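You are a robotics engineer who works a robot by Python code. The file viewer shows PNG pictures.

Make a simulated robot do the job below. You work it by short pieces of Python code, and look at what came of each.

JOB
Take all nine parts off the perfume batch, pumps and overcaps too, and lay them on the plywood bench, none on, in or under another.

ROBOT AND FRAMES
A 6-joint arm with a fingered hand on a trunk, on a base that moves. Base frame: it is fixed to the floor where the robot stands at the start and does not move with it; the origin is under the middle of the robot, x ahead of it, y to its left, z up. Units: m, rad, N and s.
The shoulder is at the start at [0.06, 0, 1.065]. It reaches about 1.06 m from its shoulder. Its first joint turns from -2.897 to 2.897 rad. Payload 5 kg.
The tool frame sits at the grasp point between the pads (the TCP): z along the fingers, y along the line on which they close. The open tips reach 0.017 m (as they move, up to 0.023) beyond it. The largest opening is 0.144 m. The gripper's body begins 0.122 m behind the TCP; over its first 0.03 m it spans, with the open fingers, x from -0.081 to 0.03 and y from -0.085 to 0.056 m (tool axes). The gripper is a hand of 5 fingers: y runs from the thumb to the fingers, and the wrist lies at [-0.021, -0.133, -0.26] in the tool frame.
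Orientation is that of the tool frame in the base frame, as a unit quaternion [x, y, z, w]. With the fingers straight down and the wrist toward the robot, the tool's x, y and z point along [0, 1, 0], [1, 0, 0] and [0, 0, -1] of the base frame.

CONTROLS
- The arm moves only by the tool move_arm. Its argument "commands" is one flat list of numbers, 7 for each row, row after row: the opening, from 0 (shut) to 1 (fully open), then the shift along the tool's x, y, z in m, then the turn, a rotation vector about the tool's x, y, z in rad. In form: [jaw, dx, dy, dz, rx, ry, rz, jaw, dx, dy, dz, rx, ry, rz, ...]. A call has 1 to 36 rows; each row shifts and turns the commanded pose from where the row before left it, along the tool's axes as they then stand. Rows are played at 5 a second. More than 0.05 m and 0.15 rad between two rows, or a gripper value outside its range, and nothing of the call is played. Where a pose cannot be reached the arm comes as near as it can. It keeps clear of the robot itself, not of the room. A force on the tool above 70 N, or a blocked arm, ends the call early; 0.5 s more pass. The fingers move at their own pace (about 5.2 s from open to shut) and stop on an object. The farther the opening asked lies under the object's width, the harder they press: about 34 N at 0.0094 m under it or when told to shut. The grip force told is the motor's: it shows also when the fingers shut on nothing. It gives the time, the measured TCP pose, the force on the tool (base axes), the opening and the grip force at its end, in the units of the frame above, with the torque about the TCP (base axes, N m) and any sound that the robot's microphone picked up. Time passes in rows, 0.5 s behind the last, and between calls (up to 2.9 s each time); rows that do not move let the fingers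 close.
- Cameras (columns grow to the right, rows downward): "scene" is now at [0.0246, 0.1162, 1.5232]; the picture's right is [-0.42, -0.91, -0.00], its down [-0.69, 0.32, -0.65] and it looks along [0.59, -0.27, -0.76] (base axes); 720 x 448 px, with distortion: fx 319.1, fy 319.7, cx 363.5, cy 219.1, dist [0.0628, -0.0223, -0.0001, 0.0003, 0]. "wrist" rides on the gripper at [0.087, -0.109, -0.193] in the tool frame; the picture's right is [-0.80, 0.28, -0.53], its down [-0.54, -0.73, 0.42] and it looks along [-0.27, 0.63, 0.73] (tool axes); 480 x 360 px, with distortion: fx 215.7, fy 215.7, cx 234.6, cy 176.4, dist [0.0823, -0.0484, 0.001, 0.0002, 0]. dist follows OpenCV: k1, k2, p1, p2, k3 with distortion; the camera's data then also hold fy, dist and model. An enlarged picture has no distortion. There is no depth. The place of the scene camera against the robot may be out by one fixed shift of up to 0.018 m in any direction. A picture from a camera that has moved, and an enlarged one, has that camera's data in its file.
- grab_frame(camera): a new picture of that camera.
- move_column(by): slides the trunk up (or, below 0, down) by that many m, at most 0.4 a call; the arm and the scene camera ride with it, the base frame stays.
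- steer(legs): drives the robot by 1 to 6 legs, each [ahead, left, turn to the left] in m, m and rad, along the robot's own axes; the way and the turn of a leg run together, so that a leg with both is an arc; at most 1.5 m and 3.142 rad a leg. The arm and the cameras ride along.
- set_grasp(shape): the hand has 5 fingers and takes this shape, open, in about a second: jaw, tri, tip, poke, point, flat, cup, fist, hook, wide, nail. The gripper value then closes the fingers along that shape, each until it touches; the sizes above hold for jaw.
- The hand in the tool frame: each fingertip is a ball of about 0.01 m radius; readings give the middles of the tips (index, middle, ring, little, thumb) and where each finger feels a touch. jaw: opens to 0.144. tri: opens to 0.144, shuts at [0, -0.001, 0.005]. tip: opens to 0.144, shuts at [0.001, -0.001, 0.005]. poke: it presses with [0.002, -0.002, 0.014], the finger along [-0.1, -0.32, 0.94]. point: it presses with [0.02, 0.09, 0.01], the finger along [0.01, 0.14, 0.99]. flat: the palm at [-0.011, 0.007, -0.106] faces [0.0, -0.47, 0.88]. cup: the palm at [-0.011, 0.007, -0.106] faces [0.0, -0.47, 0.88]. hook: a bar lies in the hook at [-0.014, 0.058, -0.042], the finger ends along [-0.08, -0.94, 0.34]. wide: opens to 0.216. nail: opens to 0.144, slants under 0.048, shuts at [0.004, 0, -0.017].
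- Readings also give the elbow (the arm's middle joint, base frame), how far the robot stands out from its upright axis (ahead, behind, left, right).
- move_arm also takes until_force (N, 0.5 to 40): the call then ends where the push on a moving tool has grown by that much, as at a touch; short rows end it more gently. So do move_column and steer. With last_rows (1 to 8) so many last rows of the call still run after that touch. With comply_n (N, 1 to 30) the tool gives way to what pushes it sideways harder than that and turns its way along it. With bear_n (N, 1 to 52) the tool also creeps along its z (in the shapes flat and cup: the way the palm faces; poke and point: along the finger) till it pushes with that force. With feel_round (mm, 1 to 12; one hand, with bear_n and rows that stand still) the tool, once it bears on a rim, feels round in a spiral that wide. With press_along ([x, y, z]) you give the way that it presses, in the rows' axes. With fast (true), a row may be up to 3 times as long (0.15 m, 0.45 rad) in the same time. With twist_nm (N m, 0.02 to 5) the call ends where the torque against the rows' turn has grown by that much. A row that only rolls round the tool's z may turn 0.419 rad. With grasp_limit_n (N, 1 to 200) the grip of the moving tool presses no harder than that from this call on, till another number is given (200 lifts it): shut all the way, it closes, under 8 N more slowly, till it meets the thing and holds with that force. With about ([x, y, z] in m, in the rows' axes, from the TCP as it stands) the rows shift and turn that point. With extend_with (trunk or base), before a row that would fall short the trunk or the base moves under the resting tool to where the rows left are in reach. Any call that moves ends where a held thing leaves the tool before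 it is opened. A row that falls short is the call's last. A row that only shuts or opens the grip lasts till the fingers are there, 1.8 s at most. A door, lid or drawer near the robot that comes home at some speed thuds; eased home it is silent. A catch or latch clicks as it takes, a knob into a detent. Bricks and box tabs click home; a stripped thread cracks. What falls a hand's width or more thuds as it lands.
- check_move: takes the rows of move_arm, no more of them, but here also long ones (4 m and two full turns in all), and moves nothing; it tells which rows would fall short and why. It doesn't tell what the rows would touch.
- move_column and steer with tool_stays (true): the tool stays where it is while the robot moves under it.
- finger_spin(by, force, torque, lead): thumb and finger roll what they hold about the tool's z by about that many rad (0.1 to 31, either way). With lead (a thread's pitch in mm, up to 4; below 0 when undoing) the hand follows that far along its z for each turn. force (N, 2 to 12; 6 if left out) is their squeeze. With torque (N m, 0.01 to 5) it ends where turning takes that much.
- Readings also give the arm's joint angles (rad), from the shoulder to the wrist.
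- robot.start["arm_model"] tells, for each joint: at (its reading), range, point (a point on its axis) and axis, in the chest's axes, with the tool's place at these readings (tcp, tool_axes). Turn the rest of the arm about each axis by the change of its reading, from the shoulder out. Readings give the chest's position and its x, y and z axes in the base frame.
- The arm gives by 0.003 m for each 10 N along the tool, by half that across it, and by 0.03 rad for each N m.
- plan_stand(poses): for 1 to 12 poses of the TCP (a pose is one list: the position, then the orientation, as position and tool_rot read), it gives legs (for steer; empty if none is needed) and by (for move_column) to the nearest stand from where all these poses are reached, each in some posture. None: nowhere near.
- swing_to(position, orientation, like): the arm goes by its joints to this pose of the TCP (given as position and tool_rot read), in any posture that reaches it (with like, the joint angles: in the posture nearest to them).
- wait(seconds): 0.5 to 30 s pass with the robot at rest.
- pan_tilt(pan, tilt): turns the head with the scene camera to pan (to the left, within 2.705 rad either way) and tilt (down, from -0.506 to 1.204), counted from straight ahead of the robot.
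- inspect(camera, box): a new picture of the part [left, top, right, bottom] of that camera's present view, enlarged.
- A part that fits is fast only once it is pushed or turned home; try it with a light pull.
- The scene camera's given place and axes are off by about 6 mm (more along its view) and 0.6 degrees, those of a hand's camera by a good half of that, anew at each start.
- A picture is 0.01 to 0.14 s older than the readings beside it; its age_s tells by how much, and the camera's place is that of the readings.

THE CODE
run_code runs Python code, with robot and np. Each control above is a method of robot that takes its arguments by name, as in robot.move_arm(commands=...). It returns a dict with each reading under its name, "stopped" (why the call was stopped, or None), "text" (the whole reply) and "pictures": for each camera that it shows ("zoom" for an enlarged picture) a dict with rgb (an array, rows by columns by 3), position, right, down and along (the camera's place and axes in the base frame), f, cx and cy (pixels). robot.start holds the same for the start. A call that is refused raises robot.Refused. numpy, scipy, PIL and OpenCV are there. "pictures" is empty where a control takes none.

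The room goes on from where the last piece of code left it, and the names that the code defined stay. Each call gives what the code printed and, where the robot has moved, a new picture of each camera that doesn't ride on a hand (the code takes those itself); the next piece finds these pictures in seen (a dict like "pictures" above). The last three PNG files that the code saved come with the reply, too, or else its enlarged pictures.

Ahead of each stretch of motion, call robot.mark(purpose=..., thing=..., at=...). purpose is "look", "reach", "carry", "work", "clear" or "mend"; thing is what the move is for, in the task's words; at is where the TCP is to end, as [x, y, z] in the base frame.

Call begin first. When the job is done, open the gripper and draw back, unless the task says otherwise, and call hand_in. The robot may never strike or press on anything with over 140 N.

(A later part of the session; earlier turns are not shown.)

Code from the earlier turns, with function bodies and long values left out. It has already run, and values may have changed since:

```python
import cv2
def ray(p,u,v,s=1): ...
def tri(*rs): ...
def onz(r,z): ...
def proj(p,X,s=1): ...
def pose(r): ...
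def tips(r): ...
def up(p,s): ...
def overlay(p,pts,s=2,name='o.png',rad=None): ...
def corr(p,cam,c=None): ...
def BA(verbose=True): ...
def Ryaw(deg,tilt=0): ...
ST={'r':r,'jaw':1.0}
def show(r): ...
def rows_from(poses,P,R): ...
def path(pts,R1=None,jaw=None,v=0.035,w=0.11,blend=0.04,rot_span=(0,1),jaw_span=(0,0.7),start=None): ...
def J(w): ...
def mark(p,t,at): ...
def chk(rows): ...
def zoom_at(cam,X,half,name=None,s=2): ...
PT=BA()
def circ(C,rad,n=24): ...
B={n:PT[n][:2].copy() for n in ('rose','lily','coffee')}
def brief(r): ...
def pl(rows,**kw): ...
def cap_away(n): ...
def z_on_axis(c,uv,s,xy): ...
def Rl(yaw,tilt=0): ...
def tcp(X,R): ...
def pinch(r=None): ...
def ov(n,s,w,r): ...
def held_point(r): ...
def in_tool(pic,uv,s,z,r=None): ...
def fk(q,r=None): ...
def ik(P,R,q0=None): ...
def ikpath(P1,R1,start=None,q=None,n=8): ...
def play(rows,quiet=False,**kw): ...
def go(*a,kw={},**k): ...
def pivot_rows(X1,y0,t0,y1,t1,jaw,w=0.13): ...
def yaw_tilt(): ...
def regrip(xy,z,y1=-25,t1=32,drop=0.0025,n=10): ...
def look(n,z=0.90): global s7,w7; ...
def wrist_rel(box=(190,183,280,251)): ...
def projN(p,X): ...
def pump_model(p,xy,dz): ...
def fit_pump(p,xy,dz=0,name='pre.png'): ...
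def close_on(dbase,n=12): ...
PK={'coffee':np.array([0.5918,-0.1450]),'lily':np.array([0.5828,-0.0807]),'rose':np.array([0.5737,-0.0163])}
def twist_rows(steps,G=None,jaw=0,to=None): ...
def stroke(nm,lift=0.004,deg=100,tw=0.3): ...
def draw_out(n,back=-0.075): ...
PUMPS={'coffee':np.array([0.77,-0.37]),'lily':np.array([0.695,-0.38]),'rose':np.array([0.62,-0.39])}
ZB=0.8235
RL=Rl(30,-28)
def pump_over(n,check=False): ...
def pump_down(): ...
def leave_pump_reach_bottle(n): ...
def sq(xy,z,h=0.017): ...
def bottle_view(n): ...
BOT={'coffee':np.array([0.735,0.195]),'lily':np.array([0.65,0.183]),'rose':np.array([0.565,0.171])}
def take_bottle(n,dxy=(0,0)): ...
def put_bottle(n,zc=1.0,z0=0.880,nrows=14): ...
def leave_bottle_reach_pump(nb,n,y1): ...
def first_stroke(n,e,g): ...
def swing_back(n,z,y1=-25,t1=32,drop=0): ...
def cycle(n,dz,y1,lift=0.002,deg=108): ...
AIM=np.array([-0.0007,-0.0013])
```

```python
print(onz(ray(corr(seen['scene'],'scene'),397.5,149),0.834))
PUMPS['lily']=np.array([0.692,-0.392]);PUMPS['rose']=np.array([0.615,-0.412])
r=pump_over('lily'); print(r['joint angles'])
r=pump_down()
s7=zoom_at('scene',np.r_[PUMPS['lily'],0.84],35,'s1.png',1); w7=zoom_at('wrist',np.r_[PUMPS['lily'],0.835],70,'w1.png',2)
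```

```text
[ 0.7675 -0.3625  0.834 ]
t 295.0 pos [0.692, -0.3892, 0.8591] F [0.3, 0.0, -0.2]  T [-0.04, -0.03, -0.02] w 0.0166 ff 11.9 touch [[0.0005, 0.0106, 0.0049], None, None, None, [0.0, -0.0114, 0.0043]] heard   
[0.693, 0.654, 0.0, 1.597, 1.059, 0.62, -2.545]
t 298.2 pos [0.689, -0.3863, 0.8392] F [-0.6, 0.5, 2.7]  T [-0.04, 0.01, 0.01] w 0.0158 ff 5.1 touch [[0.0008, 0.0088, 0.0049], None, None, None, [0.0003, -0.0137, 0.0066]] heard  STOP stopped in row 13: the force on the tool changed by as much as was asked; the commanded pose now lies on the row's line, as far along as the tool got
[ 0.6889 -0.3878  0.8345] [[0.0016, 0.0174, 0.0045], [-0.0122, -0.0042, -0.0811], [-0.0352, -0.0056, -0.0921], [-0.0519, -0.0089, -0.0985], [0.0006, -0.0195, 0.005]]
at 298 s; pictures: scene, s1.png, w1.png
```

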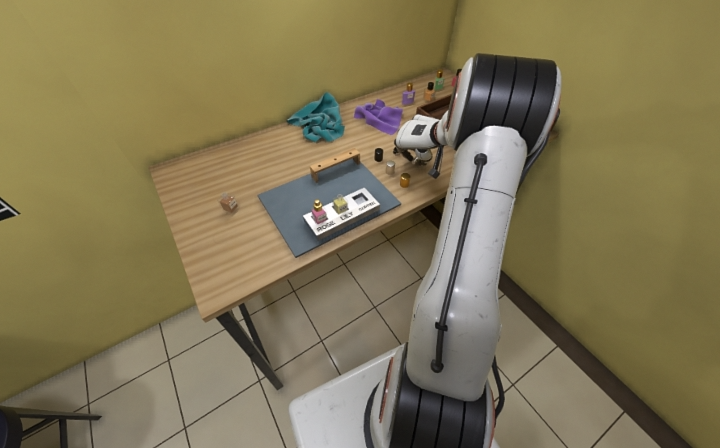

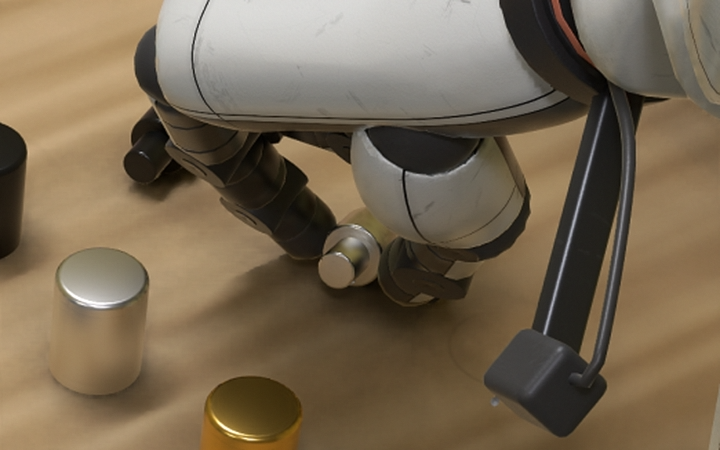

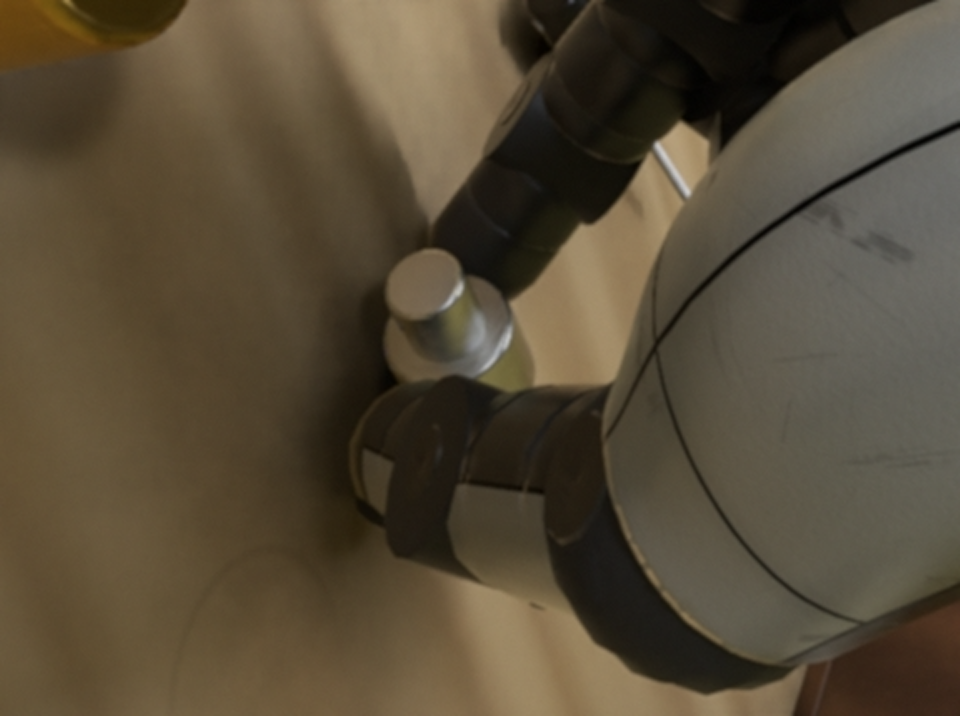

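```python
r=leave_pump_reach_bottle('lily'); print(r['joint angles'])
wb=bottle_view('lily')
s7=zoom_at('scene',[0.68,-0.27,0.86],60,'s1.png',1)
```

```text
t 299.9 pos [0.6889, -0.3865, 0.8391] F [-0.9, -0.9, 1.1] [0.51, 0.04, 1.38] T [-0.03, 0.06, -0.03] w 0.043 ff 0.0 touch [None, None, None, None, [0.0046, -0.0396, 0.0167]] heard   
[[0.0015, 0.0307, 0.0064], [-0.0119, -0.0066, -0.0682]]
t 303.3 pos [0.5847, -0.0807, 0.9199] F [-0.4, -0.4, -0.1]  T [0.02, -0.02, 0.02] w 0.0535 ff 0.0 touch  heard   
[[-0.0014, 0.0367, 0.0064], [-0.0121, -0.0069, -0.067]]
[0.41, 0.154, 0.0, 2.14, 0.89, 0.649, -1.529]
at 303 s; pictures: scene, w0.png, w1.png, s1.png
```

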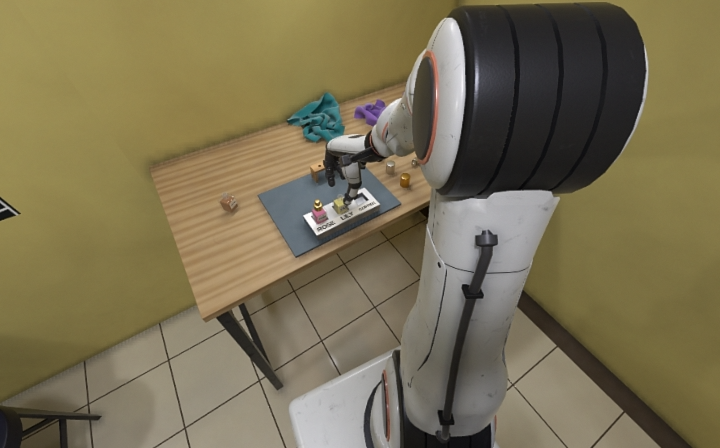

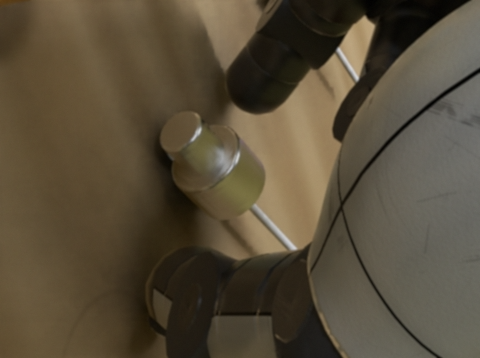

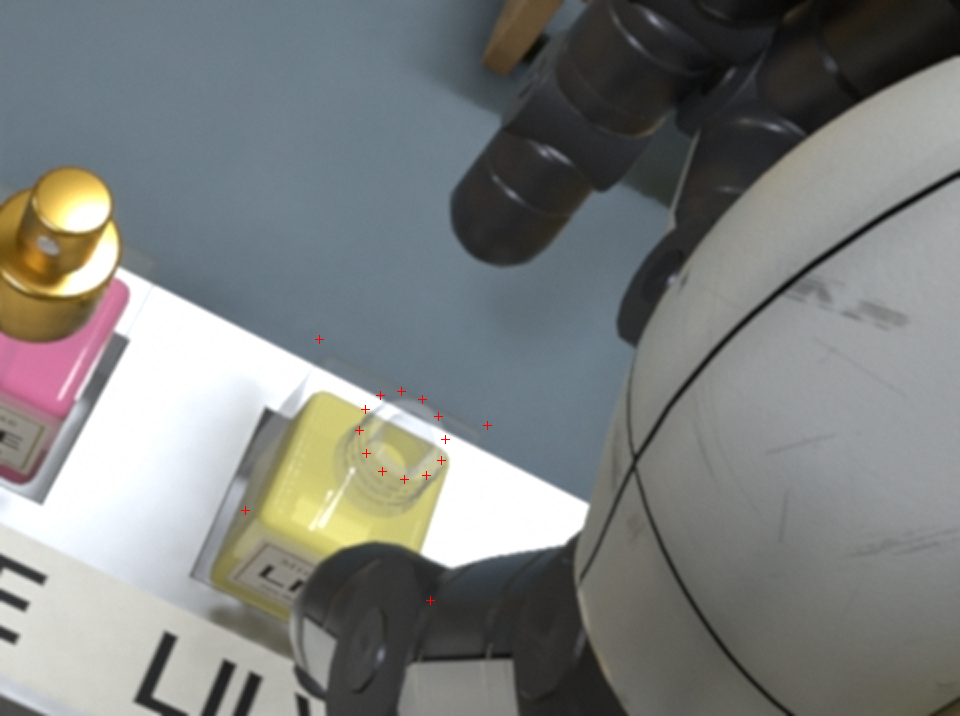

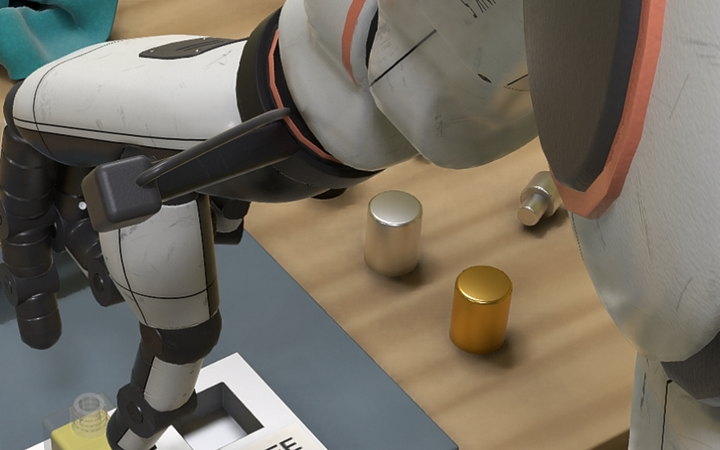

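```python
BOT['lily']=np.array([0.64,0.182]);BOT['rose']=np.array([0.545,0.169])
r=take_bottle('lily',(-0.002,-0.001))
assert abs(r['ft_force'][2])<3.5 and r['gripper_width']>0.024
r=put_bottle('lily',z0=0.873,nrows=10)
```

```text
t 304.7 pos [0.5844, -0.0822, 0.8833] F [1.3, 0.5, 0.5]  T [0.01, 0.02, 0.01] w 0.0535 ff 0.0 touch  heard   
t 306.4 pos [0.5845, -0.0821, 0.8835] F [0.6, 0.5, 1.1] [0.02, -0.04, 0.25] T [0.0, 0.02, -0.03] w 0.0266 ff 13.9 touch [[0.0001, 0.0157, 0.0059], None, None, None, [0.0005, -0.0187, 0.0039]] heard   
[[-0.0003, 0.0229, 0.0055], [-0.0124, -0.0062, -0.0738], [-0.0355, -0.0102, -0.0852], [-0.0505, -0.0104, -0.0935], [-0.0006, -0.0265, 0.0041]]
t 308.1 pos [0.5826, -0.0814, 0.917] F [-0.8, 0.6, 0.0]  T [-0.04, -0.02, 0.0] w 0.0272 ff 13.7 touch [[-0.0003, 0.0156, 0.0058], None, None, None, [0.0002, -0.0174, 0.0038]] heard   
t 312.2 pos [0.6416, 0.182, 0.8747] F [0.4, -0.6, -0.4]  T [-0.02, 0.01, -0.01] w 0.0272 ff 14.6 touch [[0.0007, 0.0157, 0.0064], None, None, None, [-0.0002, -0.0176, 0.004]] heard   
[-0.061, 0.457, 0.0, 1.841, 0.853, 0.756, -1.662]
t 314.2 pos [0.642, 0.1827, 0.866] F [0.6, 0.4, 0.8]  T [0.01, -0.01, 0.0] w 0.0273 ff 14.2 touch [[0.0003, 0.0165, 0.0058], None, None, None, [0.0002, -0.0177, 0.004]] heard  STOP stopped in row 8: the force on the tool changed by as much as was asked; the commanded pose now lies on the row's line, as far along as the tool got
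at 314 s; pictures: scene, s1.png, w1.png
```

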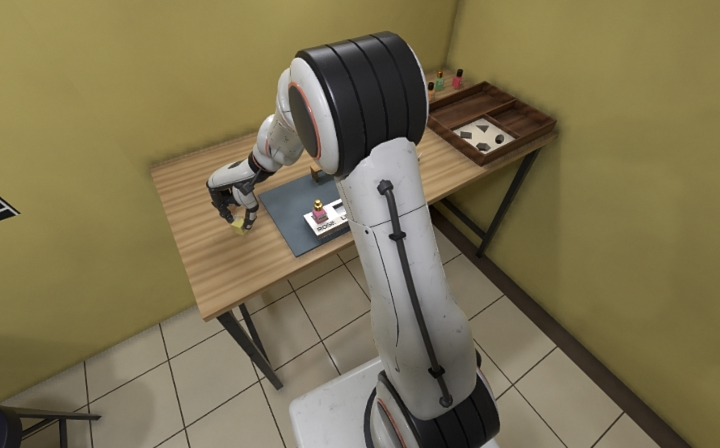

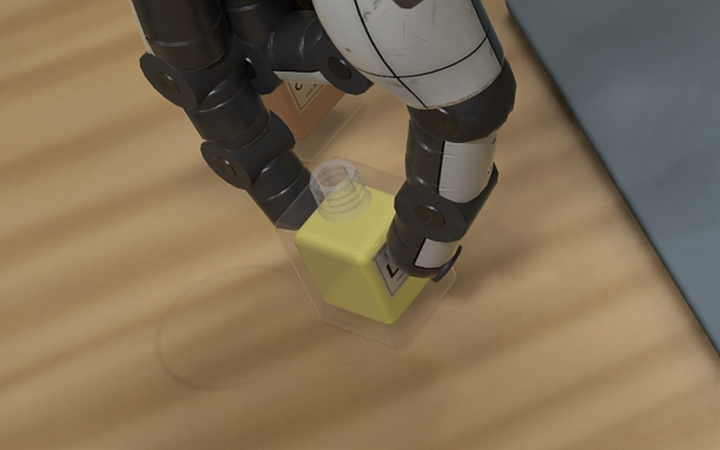

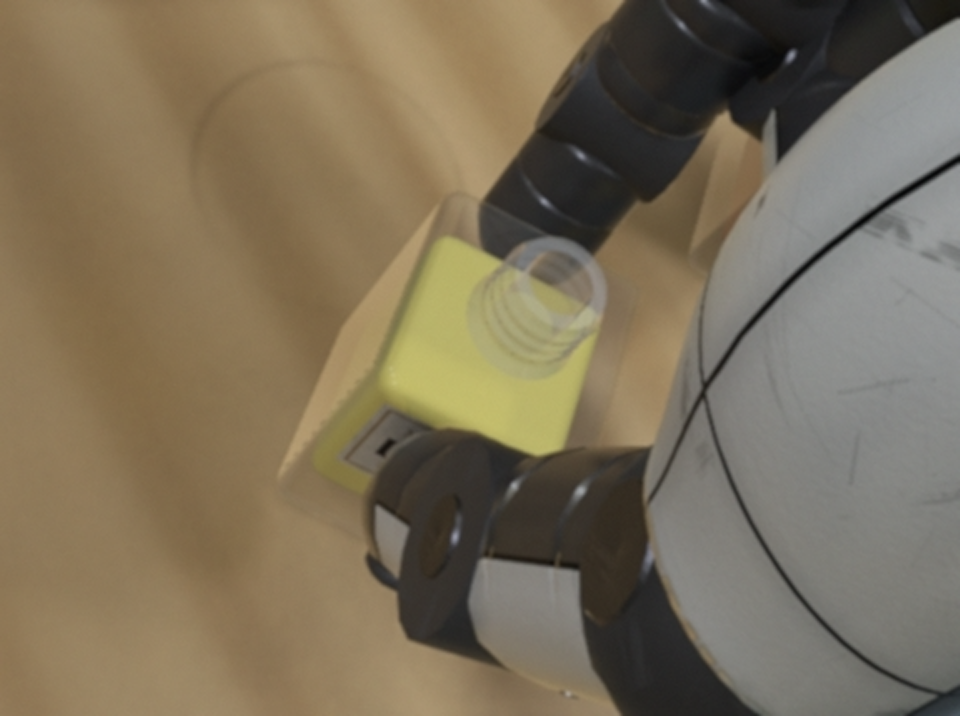

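```python
e,g=leave_bottle_reach_pump('lily','rose',-14)
assert ST['r']['fingertips'][0][0]<0.003 and np.linalg.norm(e)<0.005
P,R=ST['cmd']
go([np.r_[(P+e)[:2],g[2]+0.0005]],None,None,v=0.008)
e,a,b=fit_pump(wrist_rel(),PK['rose'],0); e=e+0.0004*b
close_on(e,n=14)
mark('work','pump of the ROSE bottle',np.r_[PK['rose'],0.912])
r=pl(twist_rows([(0.0008,0.04)]*2+[(0.0001,0.075)]*8,G=held_point(ST['r']),to=PK['rose']+[0.0005,0]),twist_nm=0.3); print(r['fingertips']); look('rose')
```

```text
t 315.9 pos [0.6419, 0.1828, 0.8658] F [0.2, 0.1, 0.3] [0.25, -0.14, 0.37] T [0.01, -0.06, -0.04] w 0.0559 ff 0.1 touch  heard   
[[0.0001, 0.0381, 0.0058], [-0.0119, -0.0043, -0.0682]]
t 320.4 pos [0.5756, -0.0212, 0.9178] F [-0.3, 0.5, 0.3]  T [-0.02, -0.04, -0.01] w 0.04 ff 0.0 touch  heard   
[[0.0004, 0.0298, 0.006], [-0.0123, -0.0045, -0.0672]] [0.382, 0.093, 0.0, 2.36, 1.477, 0.604, -1.529]
collar at [ 0.5737 -0.017 ] along pinch -0.0002, to the left 0.0002 score 1.2 0.47
t 321.6 pos [0.5742, -0.0197, 0.9064] F [0.0, -0.4, -0.6]  T [-0.01, -0.04, 0.04] w 0.04 ff 0.0 touch  heard   
collar at [ 0.5727 -0.0168] along pinch -0.0010, to the left -0.0008 score 1.21 0.45
t 323.4 pos [0.573, -0.0201, 0.9054] F [0.4, -1.0, -0.2]  T [-0.03, 0.02, -0.02] w 0.0158 ff 14.3 touch [[0.002, 0.0073, 0.0065], None, None, None, [0.0012, -0.0139, 0.0057]] heard   
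[0.0018, 0.0138, 0.0058] [-0.0117, -0.0059, -0.0749] [0.0001, -0.0221, 0.0035]
t 325.9 pos [0.5809, -0.0183, 0.9083] F [-0.1, 0.1, -1.1]  T [-0.01, -0.04, -0.14] w 0.0155 ff 13.8 touch [[0.0032, 0.0065, 0.0061], None, None, None, [0.0016, -0.014, 0.0039]] heard   
[[0.0018, 0.0138, 0.0058], [-0.0115, -0.0033, -0.084], [-0.0359, -0.0078, -0.0933], [-0.0513, -0.0086, -0.0999], [0.0026, -0.0211, 0.0036]]
at 326 s; pictures: scene, pre.png, s1.png, w1.png
```

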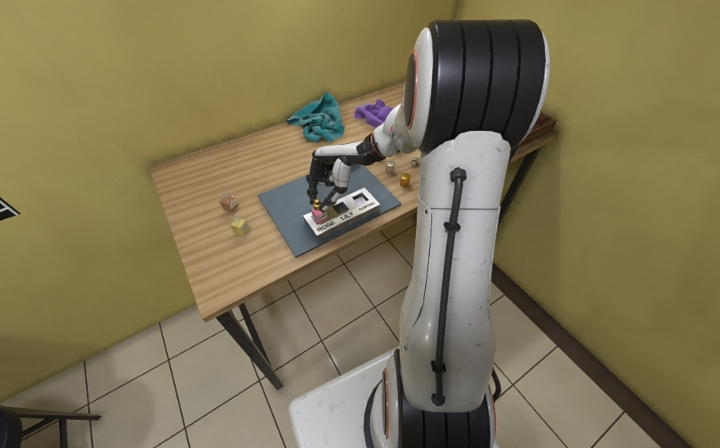

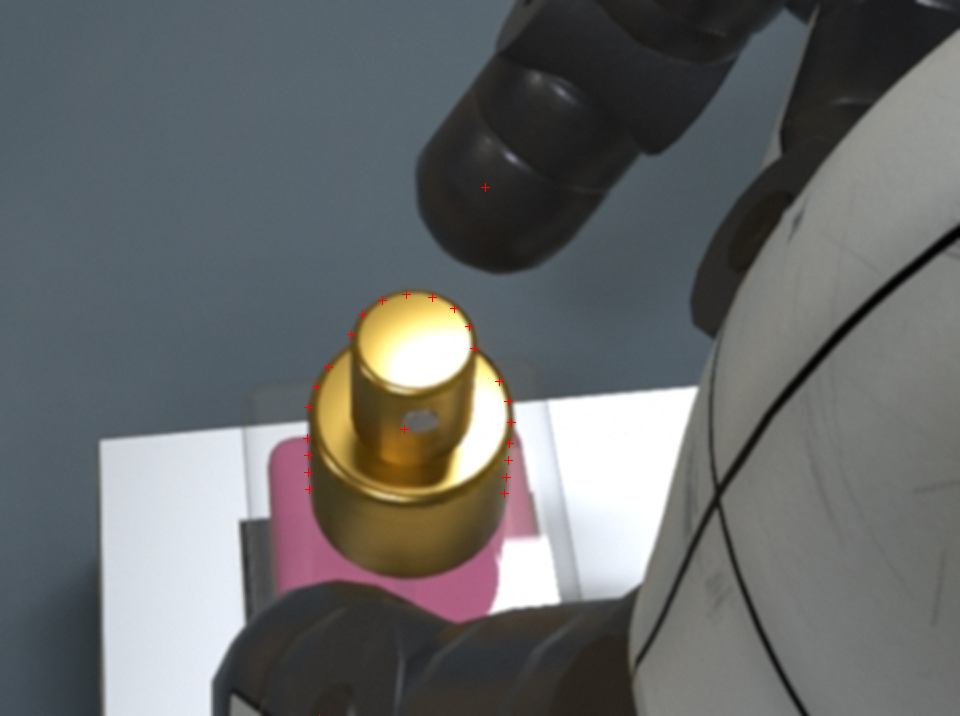

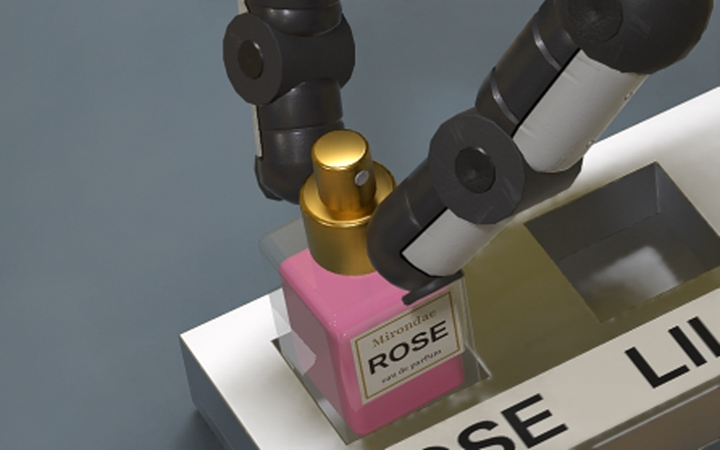

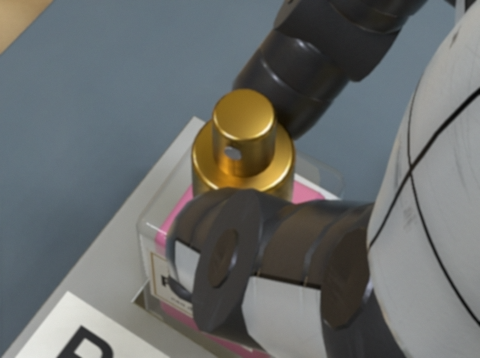

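```python
r=pl(twist_rows([(0.00005,0.075)]*5+[(0.00005,0.11)]*7+[(0,0.06)],G=held_point(ST['r'])),twist_nm=0.25); print(r['fingertips'],yaw_tilt())
zoom_at('scene',np.r_[B['rose'],0.90],30,'s0.png',1)
assert not r['stopped'] and np.linalg.norm(r['ft_force'])<5 and r['fingertips'][0][1]-r['fingertips'][4][1]>0.033
AIM=np.array([-0.0007,-0.0004])
for k in (1,2): r=cycle('rose',0.00066*k-0.0001,-14)
```

```text
t 329.5 pos [0.5761, -0.013, 0.9079] F [-12.1, -4.2, 1.1]  T [0.01, 0.06, -0.11] w 0.0105 ff 14.2 touch [[-0.0023, 0.0021, 0.0022], None, None, None, [-0.0034, -0.0115, 0.0033]] heard   
[[0.0032, 0.0064, 0.0044], [-0.0115, -0.0033, -0.084], [-0.0359, -0.0078, -0.0933], [-0.0513, -0.0086, -0.0999], [0.0018, -0.0167, 0.0027]] (np.float64(94.06172348689601), np.float64(32.15366526630649))
Traceback (most recent call last):
  File "code68", line 3, in <module>
    assert not r['stopped'] and np.linalg.norm(r['ft_force'])<5 and r['fingertips'][0][1]-r['fingertips'][4][1]>0.033
           ^^^^^^^^^^^^^^^^^^^^^^^^^^^^^^^^^^^^^^^^^^^^^^^^^^^^^^^^^^^^^^^^^^^^^^^^^^^^^^^^^^^^^^^^^^^^^^^^^^^^^^^^^^
AssertionError
at 329 s; pictures: scene, s0.png
```

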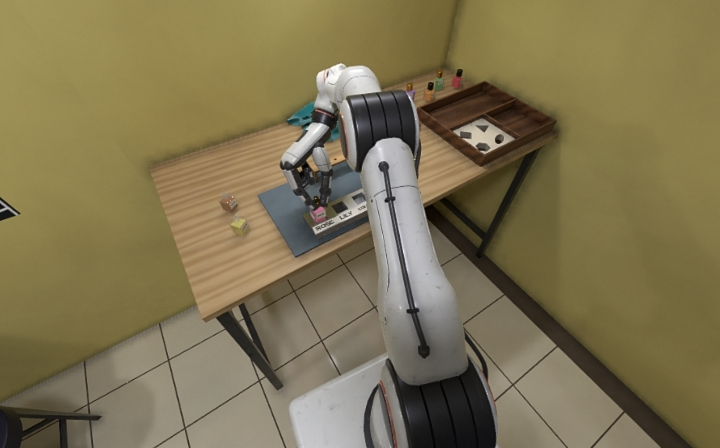

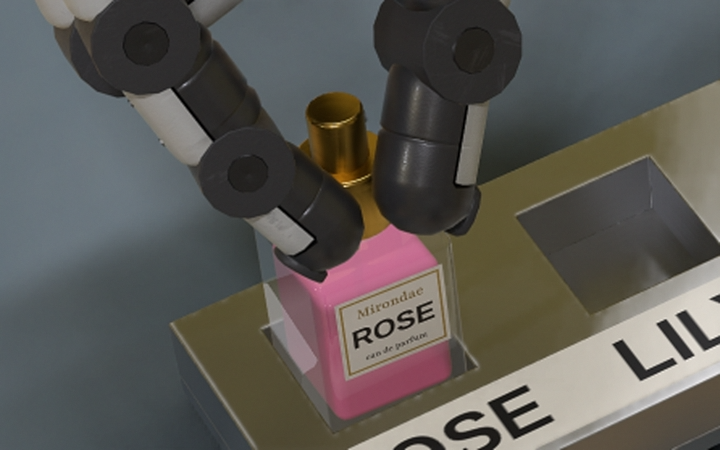

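```python
r=pl([[J(0.038),0,0,0,0,0,0]]); print(r['fingertips'])
e,a,b=fit_pump(wrist_rel(),PK['rose']+[0.003,0],0.0005)
s7=zoom_at('scene',np.r_[PK['lily']+[-0.01,0.01],0.87],55)
c=corr(s7,'scene'); overlay(c,[PT['nestFL'],PT['nestFR']]+circ(np.r_[PK['rose'],0.9205],0.006,8),2,'s1.png')
```

```text
t 331.7 pos [0.5763, -0.0125, 0.9081] F [-0.3, 0.3, 0.0] [-2.78, -0.92, 0.47] T [-0.01, 0.01, 0.0] w 0.037 ff 0.1 touch  heard   
[[-0.0003, 0.0285, 0.0063], [-0.0131, -0.0048, -0.0676], [-0.0356, -0.0104, -0.0795], [-0.0508, -0.0124, -0.0886], [0.0002, -0.0301, 0.005]]
collar at [ 0.5812 -0.014 ] along pinch -0.0005, to the left -0.0062 score 1.12 0.41
at 332 s; pictures: scene, pre.png, s1.png
```

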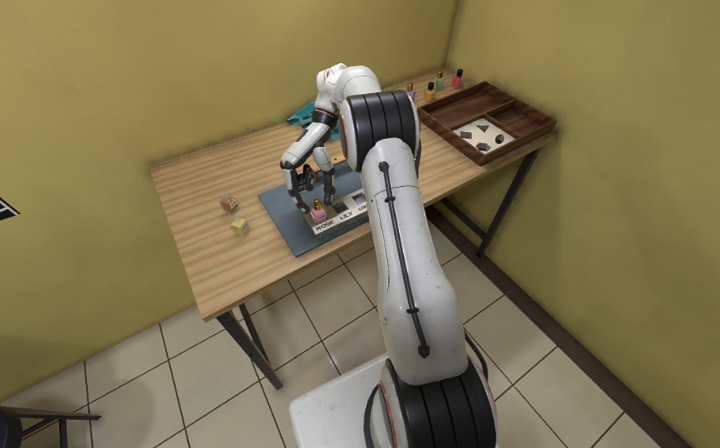

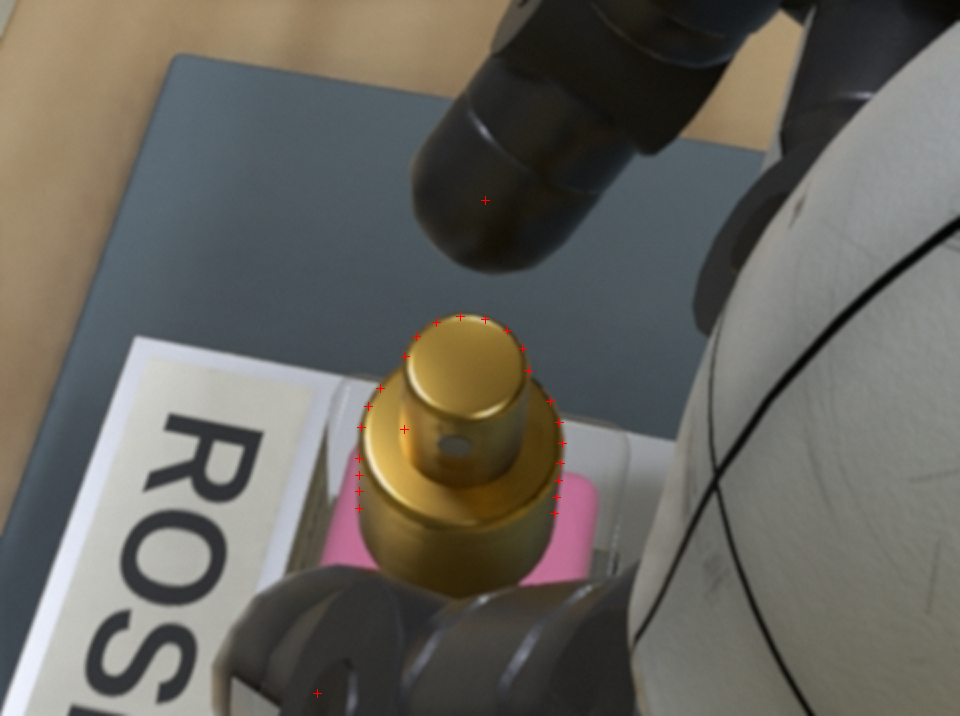

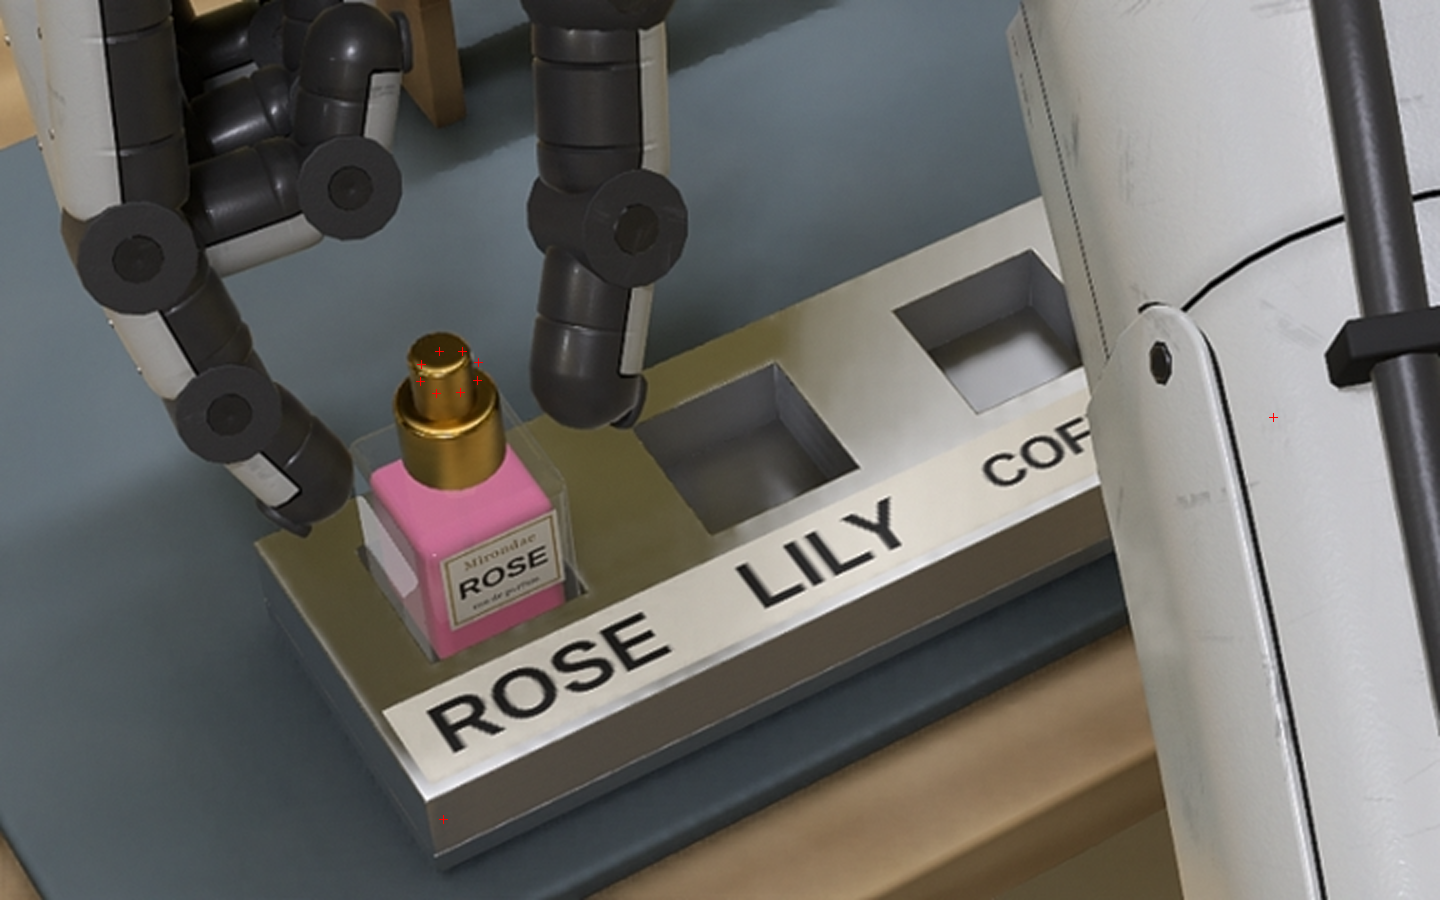

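```python
print(onz(ray(c,440,352,2),0.921), onz(ray(c,428,800,2),0.8554),PT['nestFL'])
pc=(onz(ray(c,354,547,2),0.8548)+onz(ray(c,590,594,2),0.8548))/2; print(pc)
PK['rose']=pc[:2]+[0.0003,0]
assert np.linalg.norm(PK['rose']-[0.578,-0.016])<0.003
AIM=np.array([-0.0007,-0.0004])
for k in (1,2): r=cycle('rose',0.00066*k-0.0001,-14)
```

```text
[ 0.5789 -0.0164  0.921 ] [0.5266 0.0125 0.8554] [0.5211 0.0113 0.8554]
[ 0.5796 -0.0156  0.8548]
[0.581, -0.0198, 0.9083] [[-0.0003, 0.0285, 0.0063], [-0.0131, -0.0048, -0.0676]] None None
collar at [ 0.5769 -0.0161] along pinch -0.0025, to the left -0.0007 score 1.22 0.41
t 337.0 pos [0.579, -0.0172, 0.9059] F [0.8, 0.2, 0.4]  T [-0.01, 0.0, 0.02] w 0.0156 ff 11.7 touch [[0.0012, 0.0089, 0.0056], None, None, None, [0.0004, -0.0121, 0.0043]] heard   
[0.0012, 0.0163, 0.0057] [-0.0118, -0.0055, -0.0737] [0.0002, -0.0201, 0.0042]
t 340.9 pos [0.5821, -0.0137, 0.9084] F [0.1, -0.2, -1.0]  T [-0.02, -0.01, 0.0] w 0.0159 ff 12.3 touch [[0.0001, 0.0095, 0.0054], None, None, None, [0.0005, -0.0118, 0.004]] heard   
[0.5805, -0.0204, 0.907] [[0.0007, 0.029, 0.0053], [-0.0131, -0.0056, -0.0664]] None None
collar at [ 0.5781 -0.0159] along pinch -0.0013, to the left 0.0000 score 1.19 0.44
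t 348.6 pos [0.5785, -0.0195, 0.9074] F [0.6, 1.1, 0.0]  T [0.0, 0.02, -0.02] w 0.019 ff 12.2 touch [[0.0017, 0.0099, 0.0044], None, None, None, [-0.0002, -0.0112, 0.0043]] heard   
[0.0006, 0.0157, 0.005] [-0.0125, -0.0055, -0.0749] [0.0001, -0.0193, 0.0034]
t 352.2 pos [0.5845, -0.0135, 0.9094] F [-0.8, 0.2, 0.7]  T [-0.02, 0.01, -0.02] w 0.0187 ff 11.9 touch [[0.0023, 0.0089, 0.0052], None, None, None, [-0.0007, -0.0122, 0.0041]] heard
at 352 s; pictures: scene, pre.png, s1.png, w1.png
```

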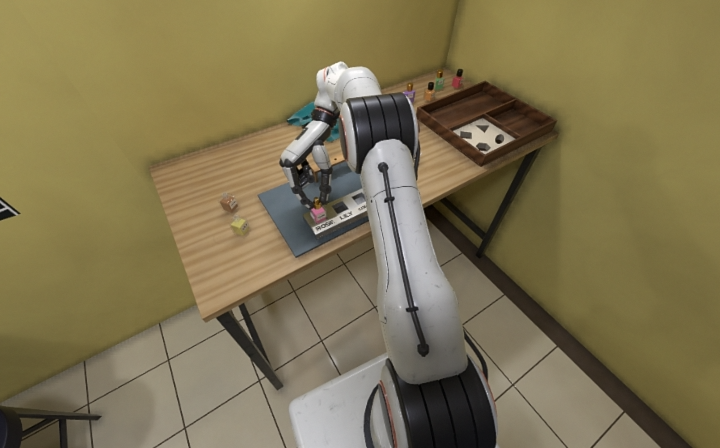

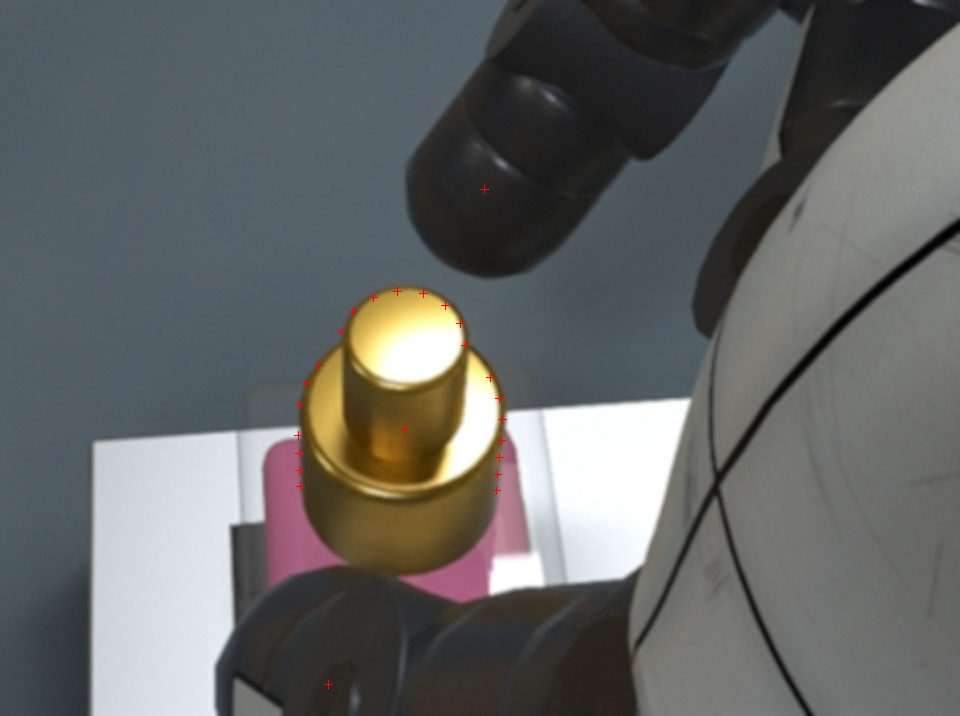

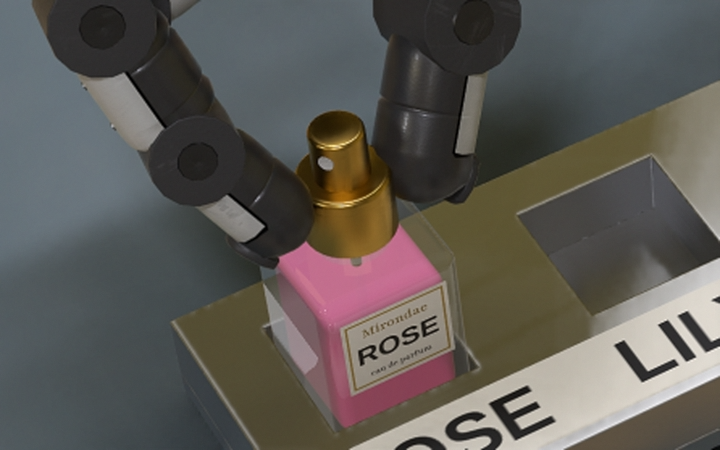

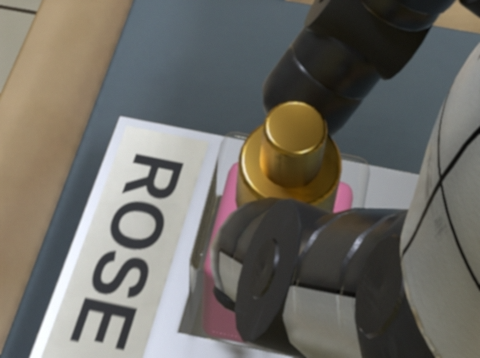

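```python
AIM=np.array([-0.0017,0.0002])
for k in (3,4,5): r=cycle('rose',0.00066*k-0.0001,-16,deg=113)
r=cycle('rose',0.00066*6,-16,lift=0.005,deg=113)
```

```text
[0.5783, -0.0183, 0.908] [[-0.0005, 0.0293, 0.0055], [-0.0119, -0.0047, -0.0679]] None None
collar at [ 0.5786 -0.0164] along pinch 0.0008, to the left -0.0009 score 1.19 0.45
t 360.5 pos [0.5795, -0.0202, 0.9077] F [0.1, -0.3, -0.8]  T [0.02, 0.0, 0.0] w 0.0175 ff 12.0 touch [[0.0016, 0.0077, 0.0043], None, None, None, [0.0009, -0.0123, 0.0038]] heard   
[0.0011, 0.0153, 0.0052] [-0.0123, -0.0052, -0.0756] [0.0002, -0.0209, 0.0029]
t 364.7 pos [0.582, -0.012, 0.9096] F [0.0, 0.5, -1.1]  T [0.02, -0.06, -0.01] w 0.0172 ff 12.1 touch [[0.0015, 0.0096, 0.0043], None, None, None, [-0.0001, -0.0122, 0.0033]] heard   
[0.5761, -0.0197, 0.9061] [[-0.0007, 0.03, 0.0064], [-0.0123, -0.0051, -0.068]] None None
collar at [ 0.5781 -0.0154] along pinch 0.0005, to the left 0.0004 score 1.24 0.44
t 372.8 pos [0.579, -0.0177, 0.9081] F [-1.1, 0.1, -0.4]  T [-0.03, -0.03, 0.01] w 0.0134 ff 12.0 touch [[0.0014, 0.0075, 0.0048], None, None, None, [0.0013, -0.012, 0.0041]] heard   
[0.0009, 0.0151, 0.0066] [-0.0117, -0.0033, -0.0818] [-0.0004, -0.0208, 0.0045]
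t 377.1 pos [0.5815, -0.0135, 0.9099] F [-0.2, 0.8, -0.9]  T [-0.02, 0.0, -0.02] w 0.0134 ff 11.9 touch [[0.0021, 0.0076, 0.0052], None, None, None, [0.0012, -0.0125, 0.0038]] heard   
[0.579, -0.0196, 0.9082] [[-0.0001, 0.0289, 0.0062], [-0.0124, -0.0058, -0.0676]] None None
collar at [ 0.5781 -0.0161] along pinch 0.0000, to the left -0.0005 score 1.25 0.43
t 384.9 pos [0.5789, -0.0195, 0.908] F [0.2, -1.4, 0.2] [0.19, 0.12, 0.11] T [-0.01, 0.01, 0.02] w 0.0155 ff 11.9 touch [[0.0015, 0.0085, 0.0056], None, None, None, [0.0015, -0.012, 0.0045]] heard   
[0.001, 0.0156, 0.0064] [-0.0117, -0.0063, -0.0751] [-0.0004, -0.0198, 0.0041]
t 389.3 pos [0.583, -0.0136, 0.9106] F [-0.4, 0.4, -1.1]  T [-0.01, -0.01, 0.0] w 0.0157 ff 12.5 touch [[0.0012, 0.009, 0.0047], None, None, None, [0.0015, -0.0115, 0.0023]] heard   
[0.5793, -0.0198, 0.9107] [[-0.0004, 0.0285, 0.0066], [-0.0132, -0.005, -0.067]] None None
collar at [ 0.5781 -0.0161] along pinch -0.0001, to the left -0.0005 score 1.22 0.44
t 397.2 pos [0.5792, -0.0197, 0.9104] F [-0.1, 0.8, 0.2] [0.1, -0.15, 0.2] T [0.0, 0.0, -0.02] w 0.0166 ff 12.3 touch [[0.0005, 0.0084, 0.0049], None, None, None, [-0.0002, -0.0115, 0.0058]] heard   
[0.0011, 0.0157, 0.0048] [-0.0121, -0.0051, -0.0748] [-0.0001, -0.0205, 0.0041]
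t 401.5 pos [0.5817, -0.013, 0.914] F [0.2, -0.1, 0.5]  T [-0.02, 0.0, -0.01] w 0.0159 ff 11.7 touch [[0.0005, 0.0089, 0.0051], None, None, None, [0.0003, -0.0112, 0.0041]] heard
at 402 s; pictures: scene, pre.png, s1.png, w1.png
```

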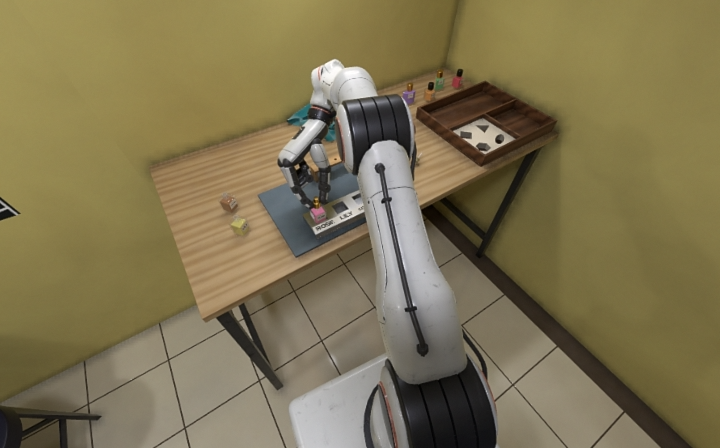

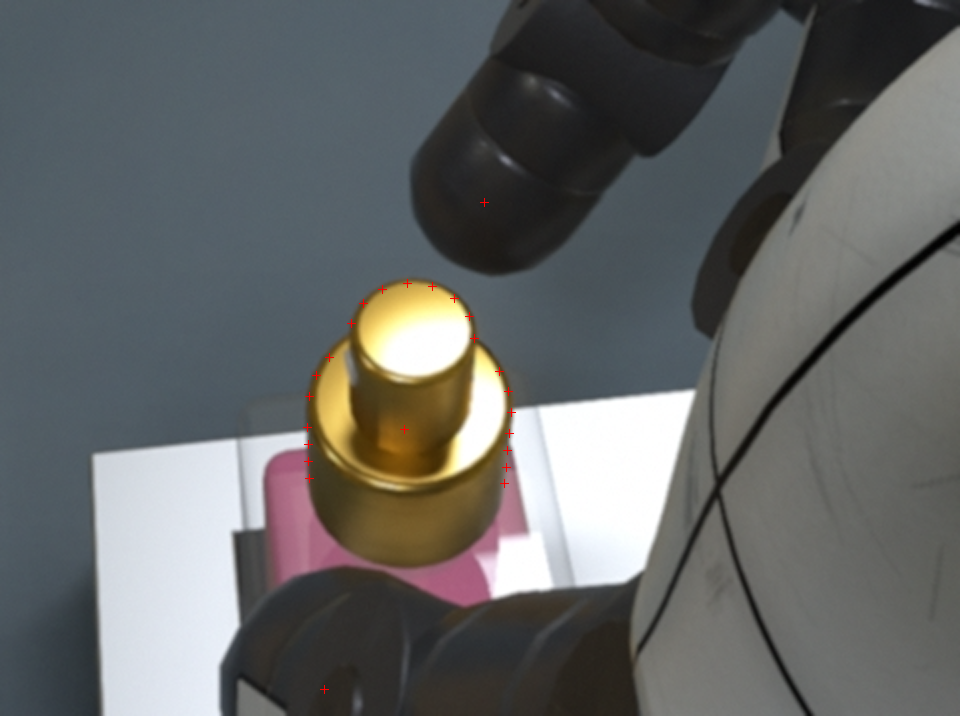

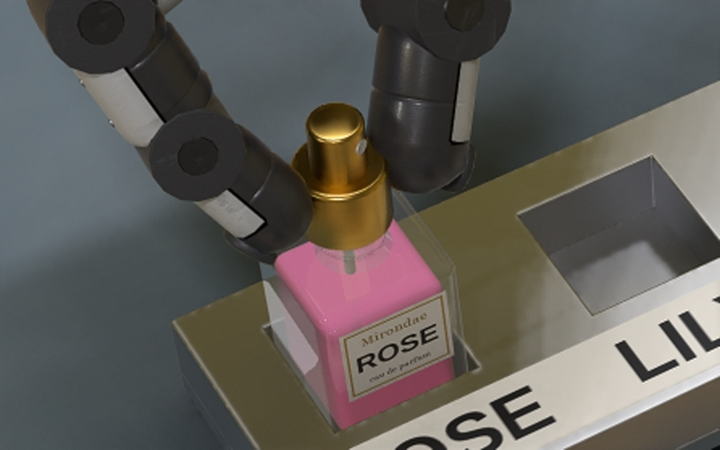

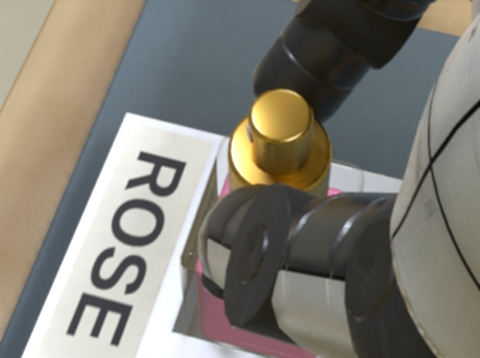

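```python
mark('carry','pump of the ROSE bottle',np.r_[PUMPS['rose'],0.84])
G=held_point(ST['r'])
r=pl(twist_rows([(0.003,0),(0.005,0)],G=G)); sA=s7; look('rose')
# label patch must not have moved
t=sA['rgb'][325:385,355:440]; m=cv2.matchTemplate(s7['rgb'],t,cv2.TM_CCOEFF_NORMED); _,mx,_,loc=cv2.minMaxLoc(m); print(mx,loc)
assert mx>0.7 and abs(loc[1]-325)<8
r=pl(twist_rows([(0.006,-0.06)]+[(0.011,-0.12)]*4+[(0.007,-0.06)],G=G))
s7=zoom_at('scene',np.r_[B['rose'],0.93],40,'s0.png',1)
```

```text
t 402.3 pos [0.5827, -0.0138, 0.9221] F [-0.2, -0.3, -0.3]  T [-0.01, 0.01, -0.01] w 0.0159 ff 11.8 touch [[0.0009, 0.009, 0.0048], None, None, None, [-0.0002, -0.0118, 0.0045]] heard   
0.9938640594482422 (355, 325)
t 403.9 pos [0.5832, -0.016, 0.9802] F [-0.3, 0.4, -0.5]  T [0.0, 0.0, 0.01] w 0.0159 ff 11.6 touch [[0.0009, 0.0095, 0.0051], None, None, None, [0.0004, -0.0122, 0.0035]] heard
at 404 s; pictures: scene, s1.png, w1.png, s0.png
```

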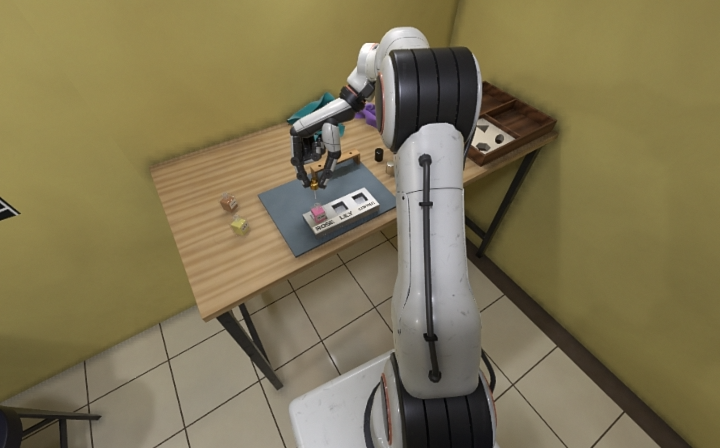

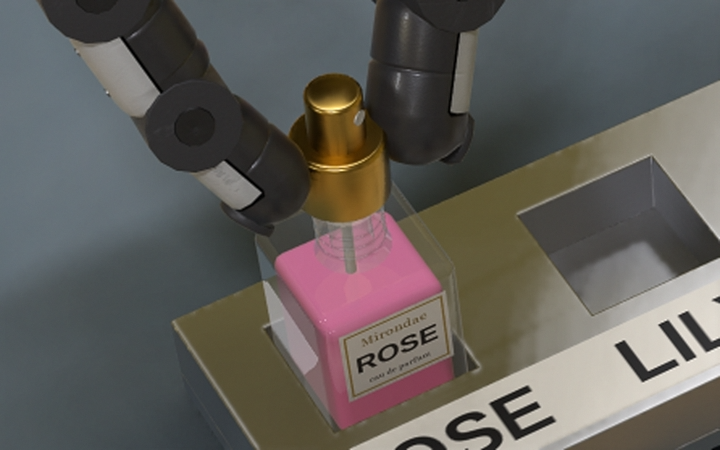

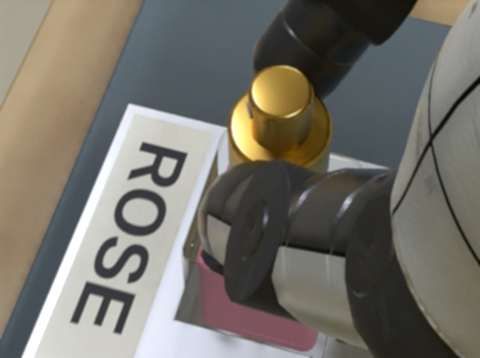

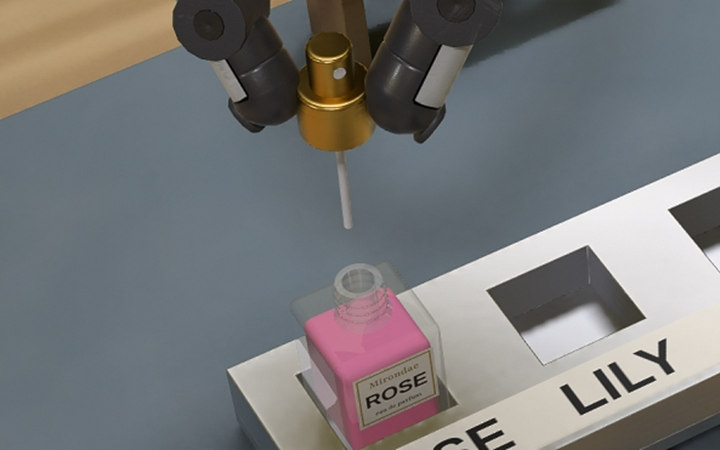

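```python
d=PUMPS['rose']
rows=path([tcp(np.r_[d,0.95],RL),tcp(np.r_[d,ZB+0.009],RL)],RL,0,blend=0.07,rot_span=(0.05,0.8),start=ST['cmd'])
t=robot.check_move(commands=[float(x) for row in rows for x in row])['text']; print(t)
print(ikpath(tcp(np.r_[d,ZB+0.009],RL),RL))
assert t.startswith('every row')
r=pump_over('rose'); print(r['joint angles'])
r=pump_down()
s7=zoom_at('scene',np.r_[PUMPS['rose'],0.84],35,'s1.png',1); w7=zoom_at('wrist',np.r_[PUMPS['rose'],0.835],70,'w1.png',2)
```

```text
every row is in reach
fingertips at the last pose, as now bent (base frame): [[0.631, -0.402, 0.833], [0.595, -0.388, 0.918], [0.601, -0.404, 0.937], [0.604, -0.415, 0.95], [0.6, -0.422, 0.834]]
(array([ 0.8096,  0.5951,  0.    ,  1.7659,  1.1766,  0.6788, -2.8052]), np.float64(6.040105777983558e-08), np.float64(0.6787960628261396))
t 408.4 pos [0.6163, -0.4095, 0.86] F [-0.7, -0.5, -0.7]  T [-0.03, -0.03, 0.01] w 0.0164 ff 12.3 touch [[0.0008, 0.0084, 0.0057], None, None, None, [0.0, -0.0117, 0.0043]] heard   
[0.808, 0.552, 0.0, 1.766, 1.115, 0.689, -2.74]
t 412.0 pos [0.6137, -0.4043, 0.8383] F [0.2, -0.1, 1.5]  T [-0.03, 0.02, -0.01] w 0.015 ff 4.7 touch [[0.0013, 0.0095, 0.0057], None, None, None, [0.001, -0.0148, 0.0077]] heard  STOP stopped in row 14: the force on the tool changed by as much as was asked; the commanded pose now lies on the row's line, as far along as the tool got
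[ 0.6128 -0.4075  0.8342] [[0.0011, 0.0168, 0.0059], [-0.0114, -0.0045, -0.0824], [-0.0359, -0.0074, -0.0919], [-0.0529, -0.0091, -0.0992], [-0.0013, -0.022, 0.0032]]
at 412 s; pictures: scene, s1.png, w1.png
```

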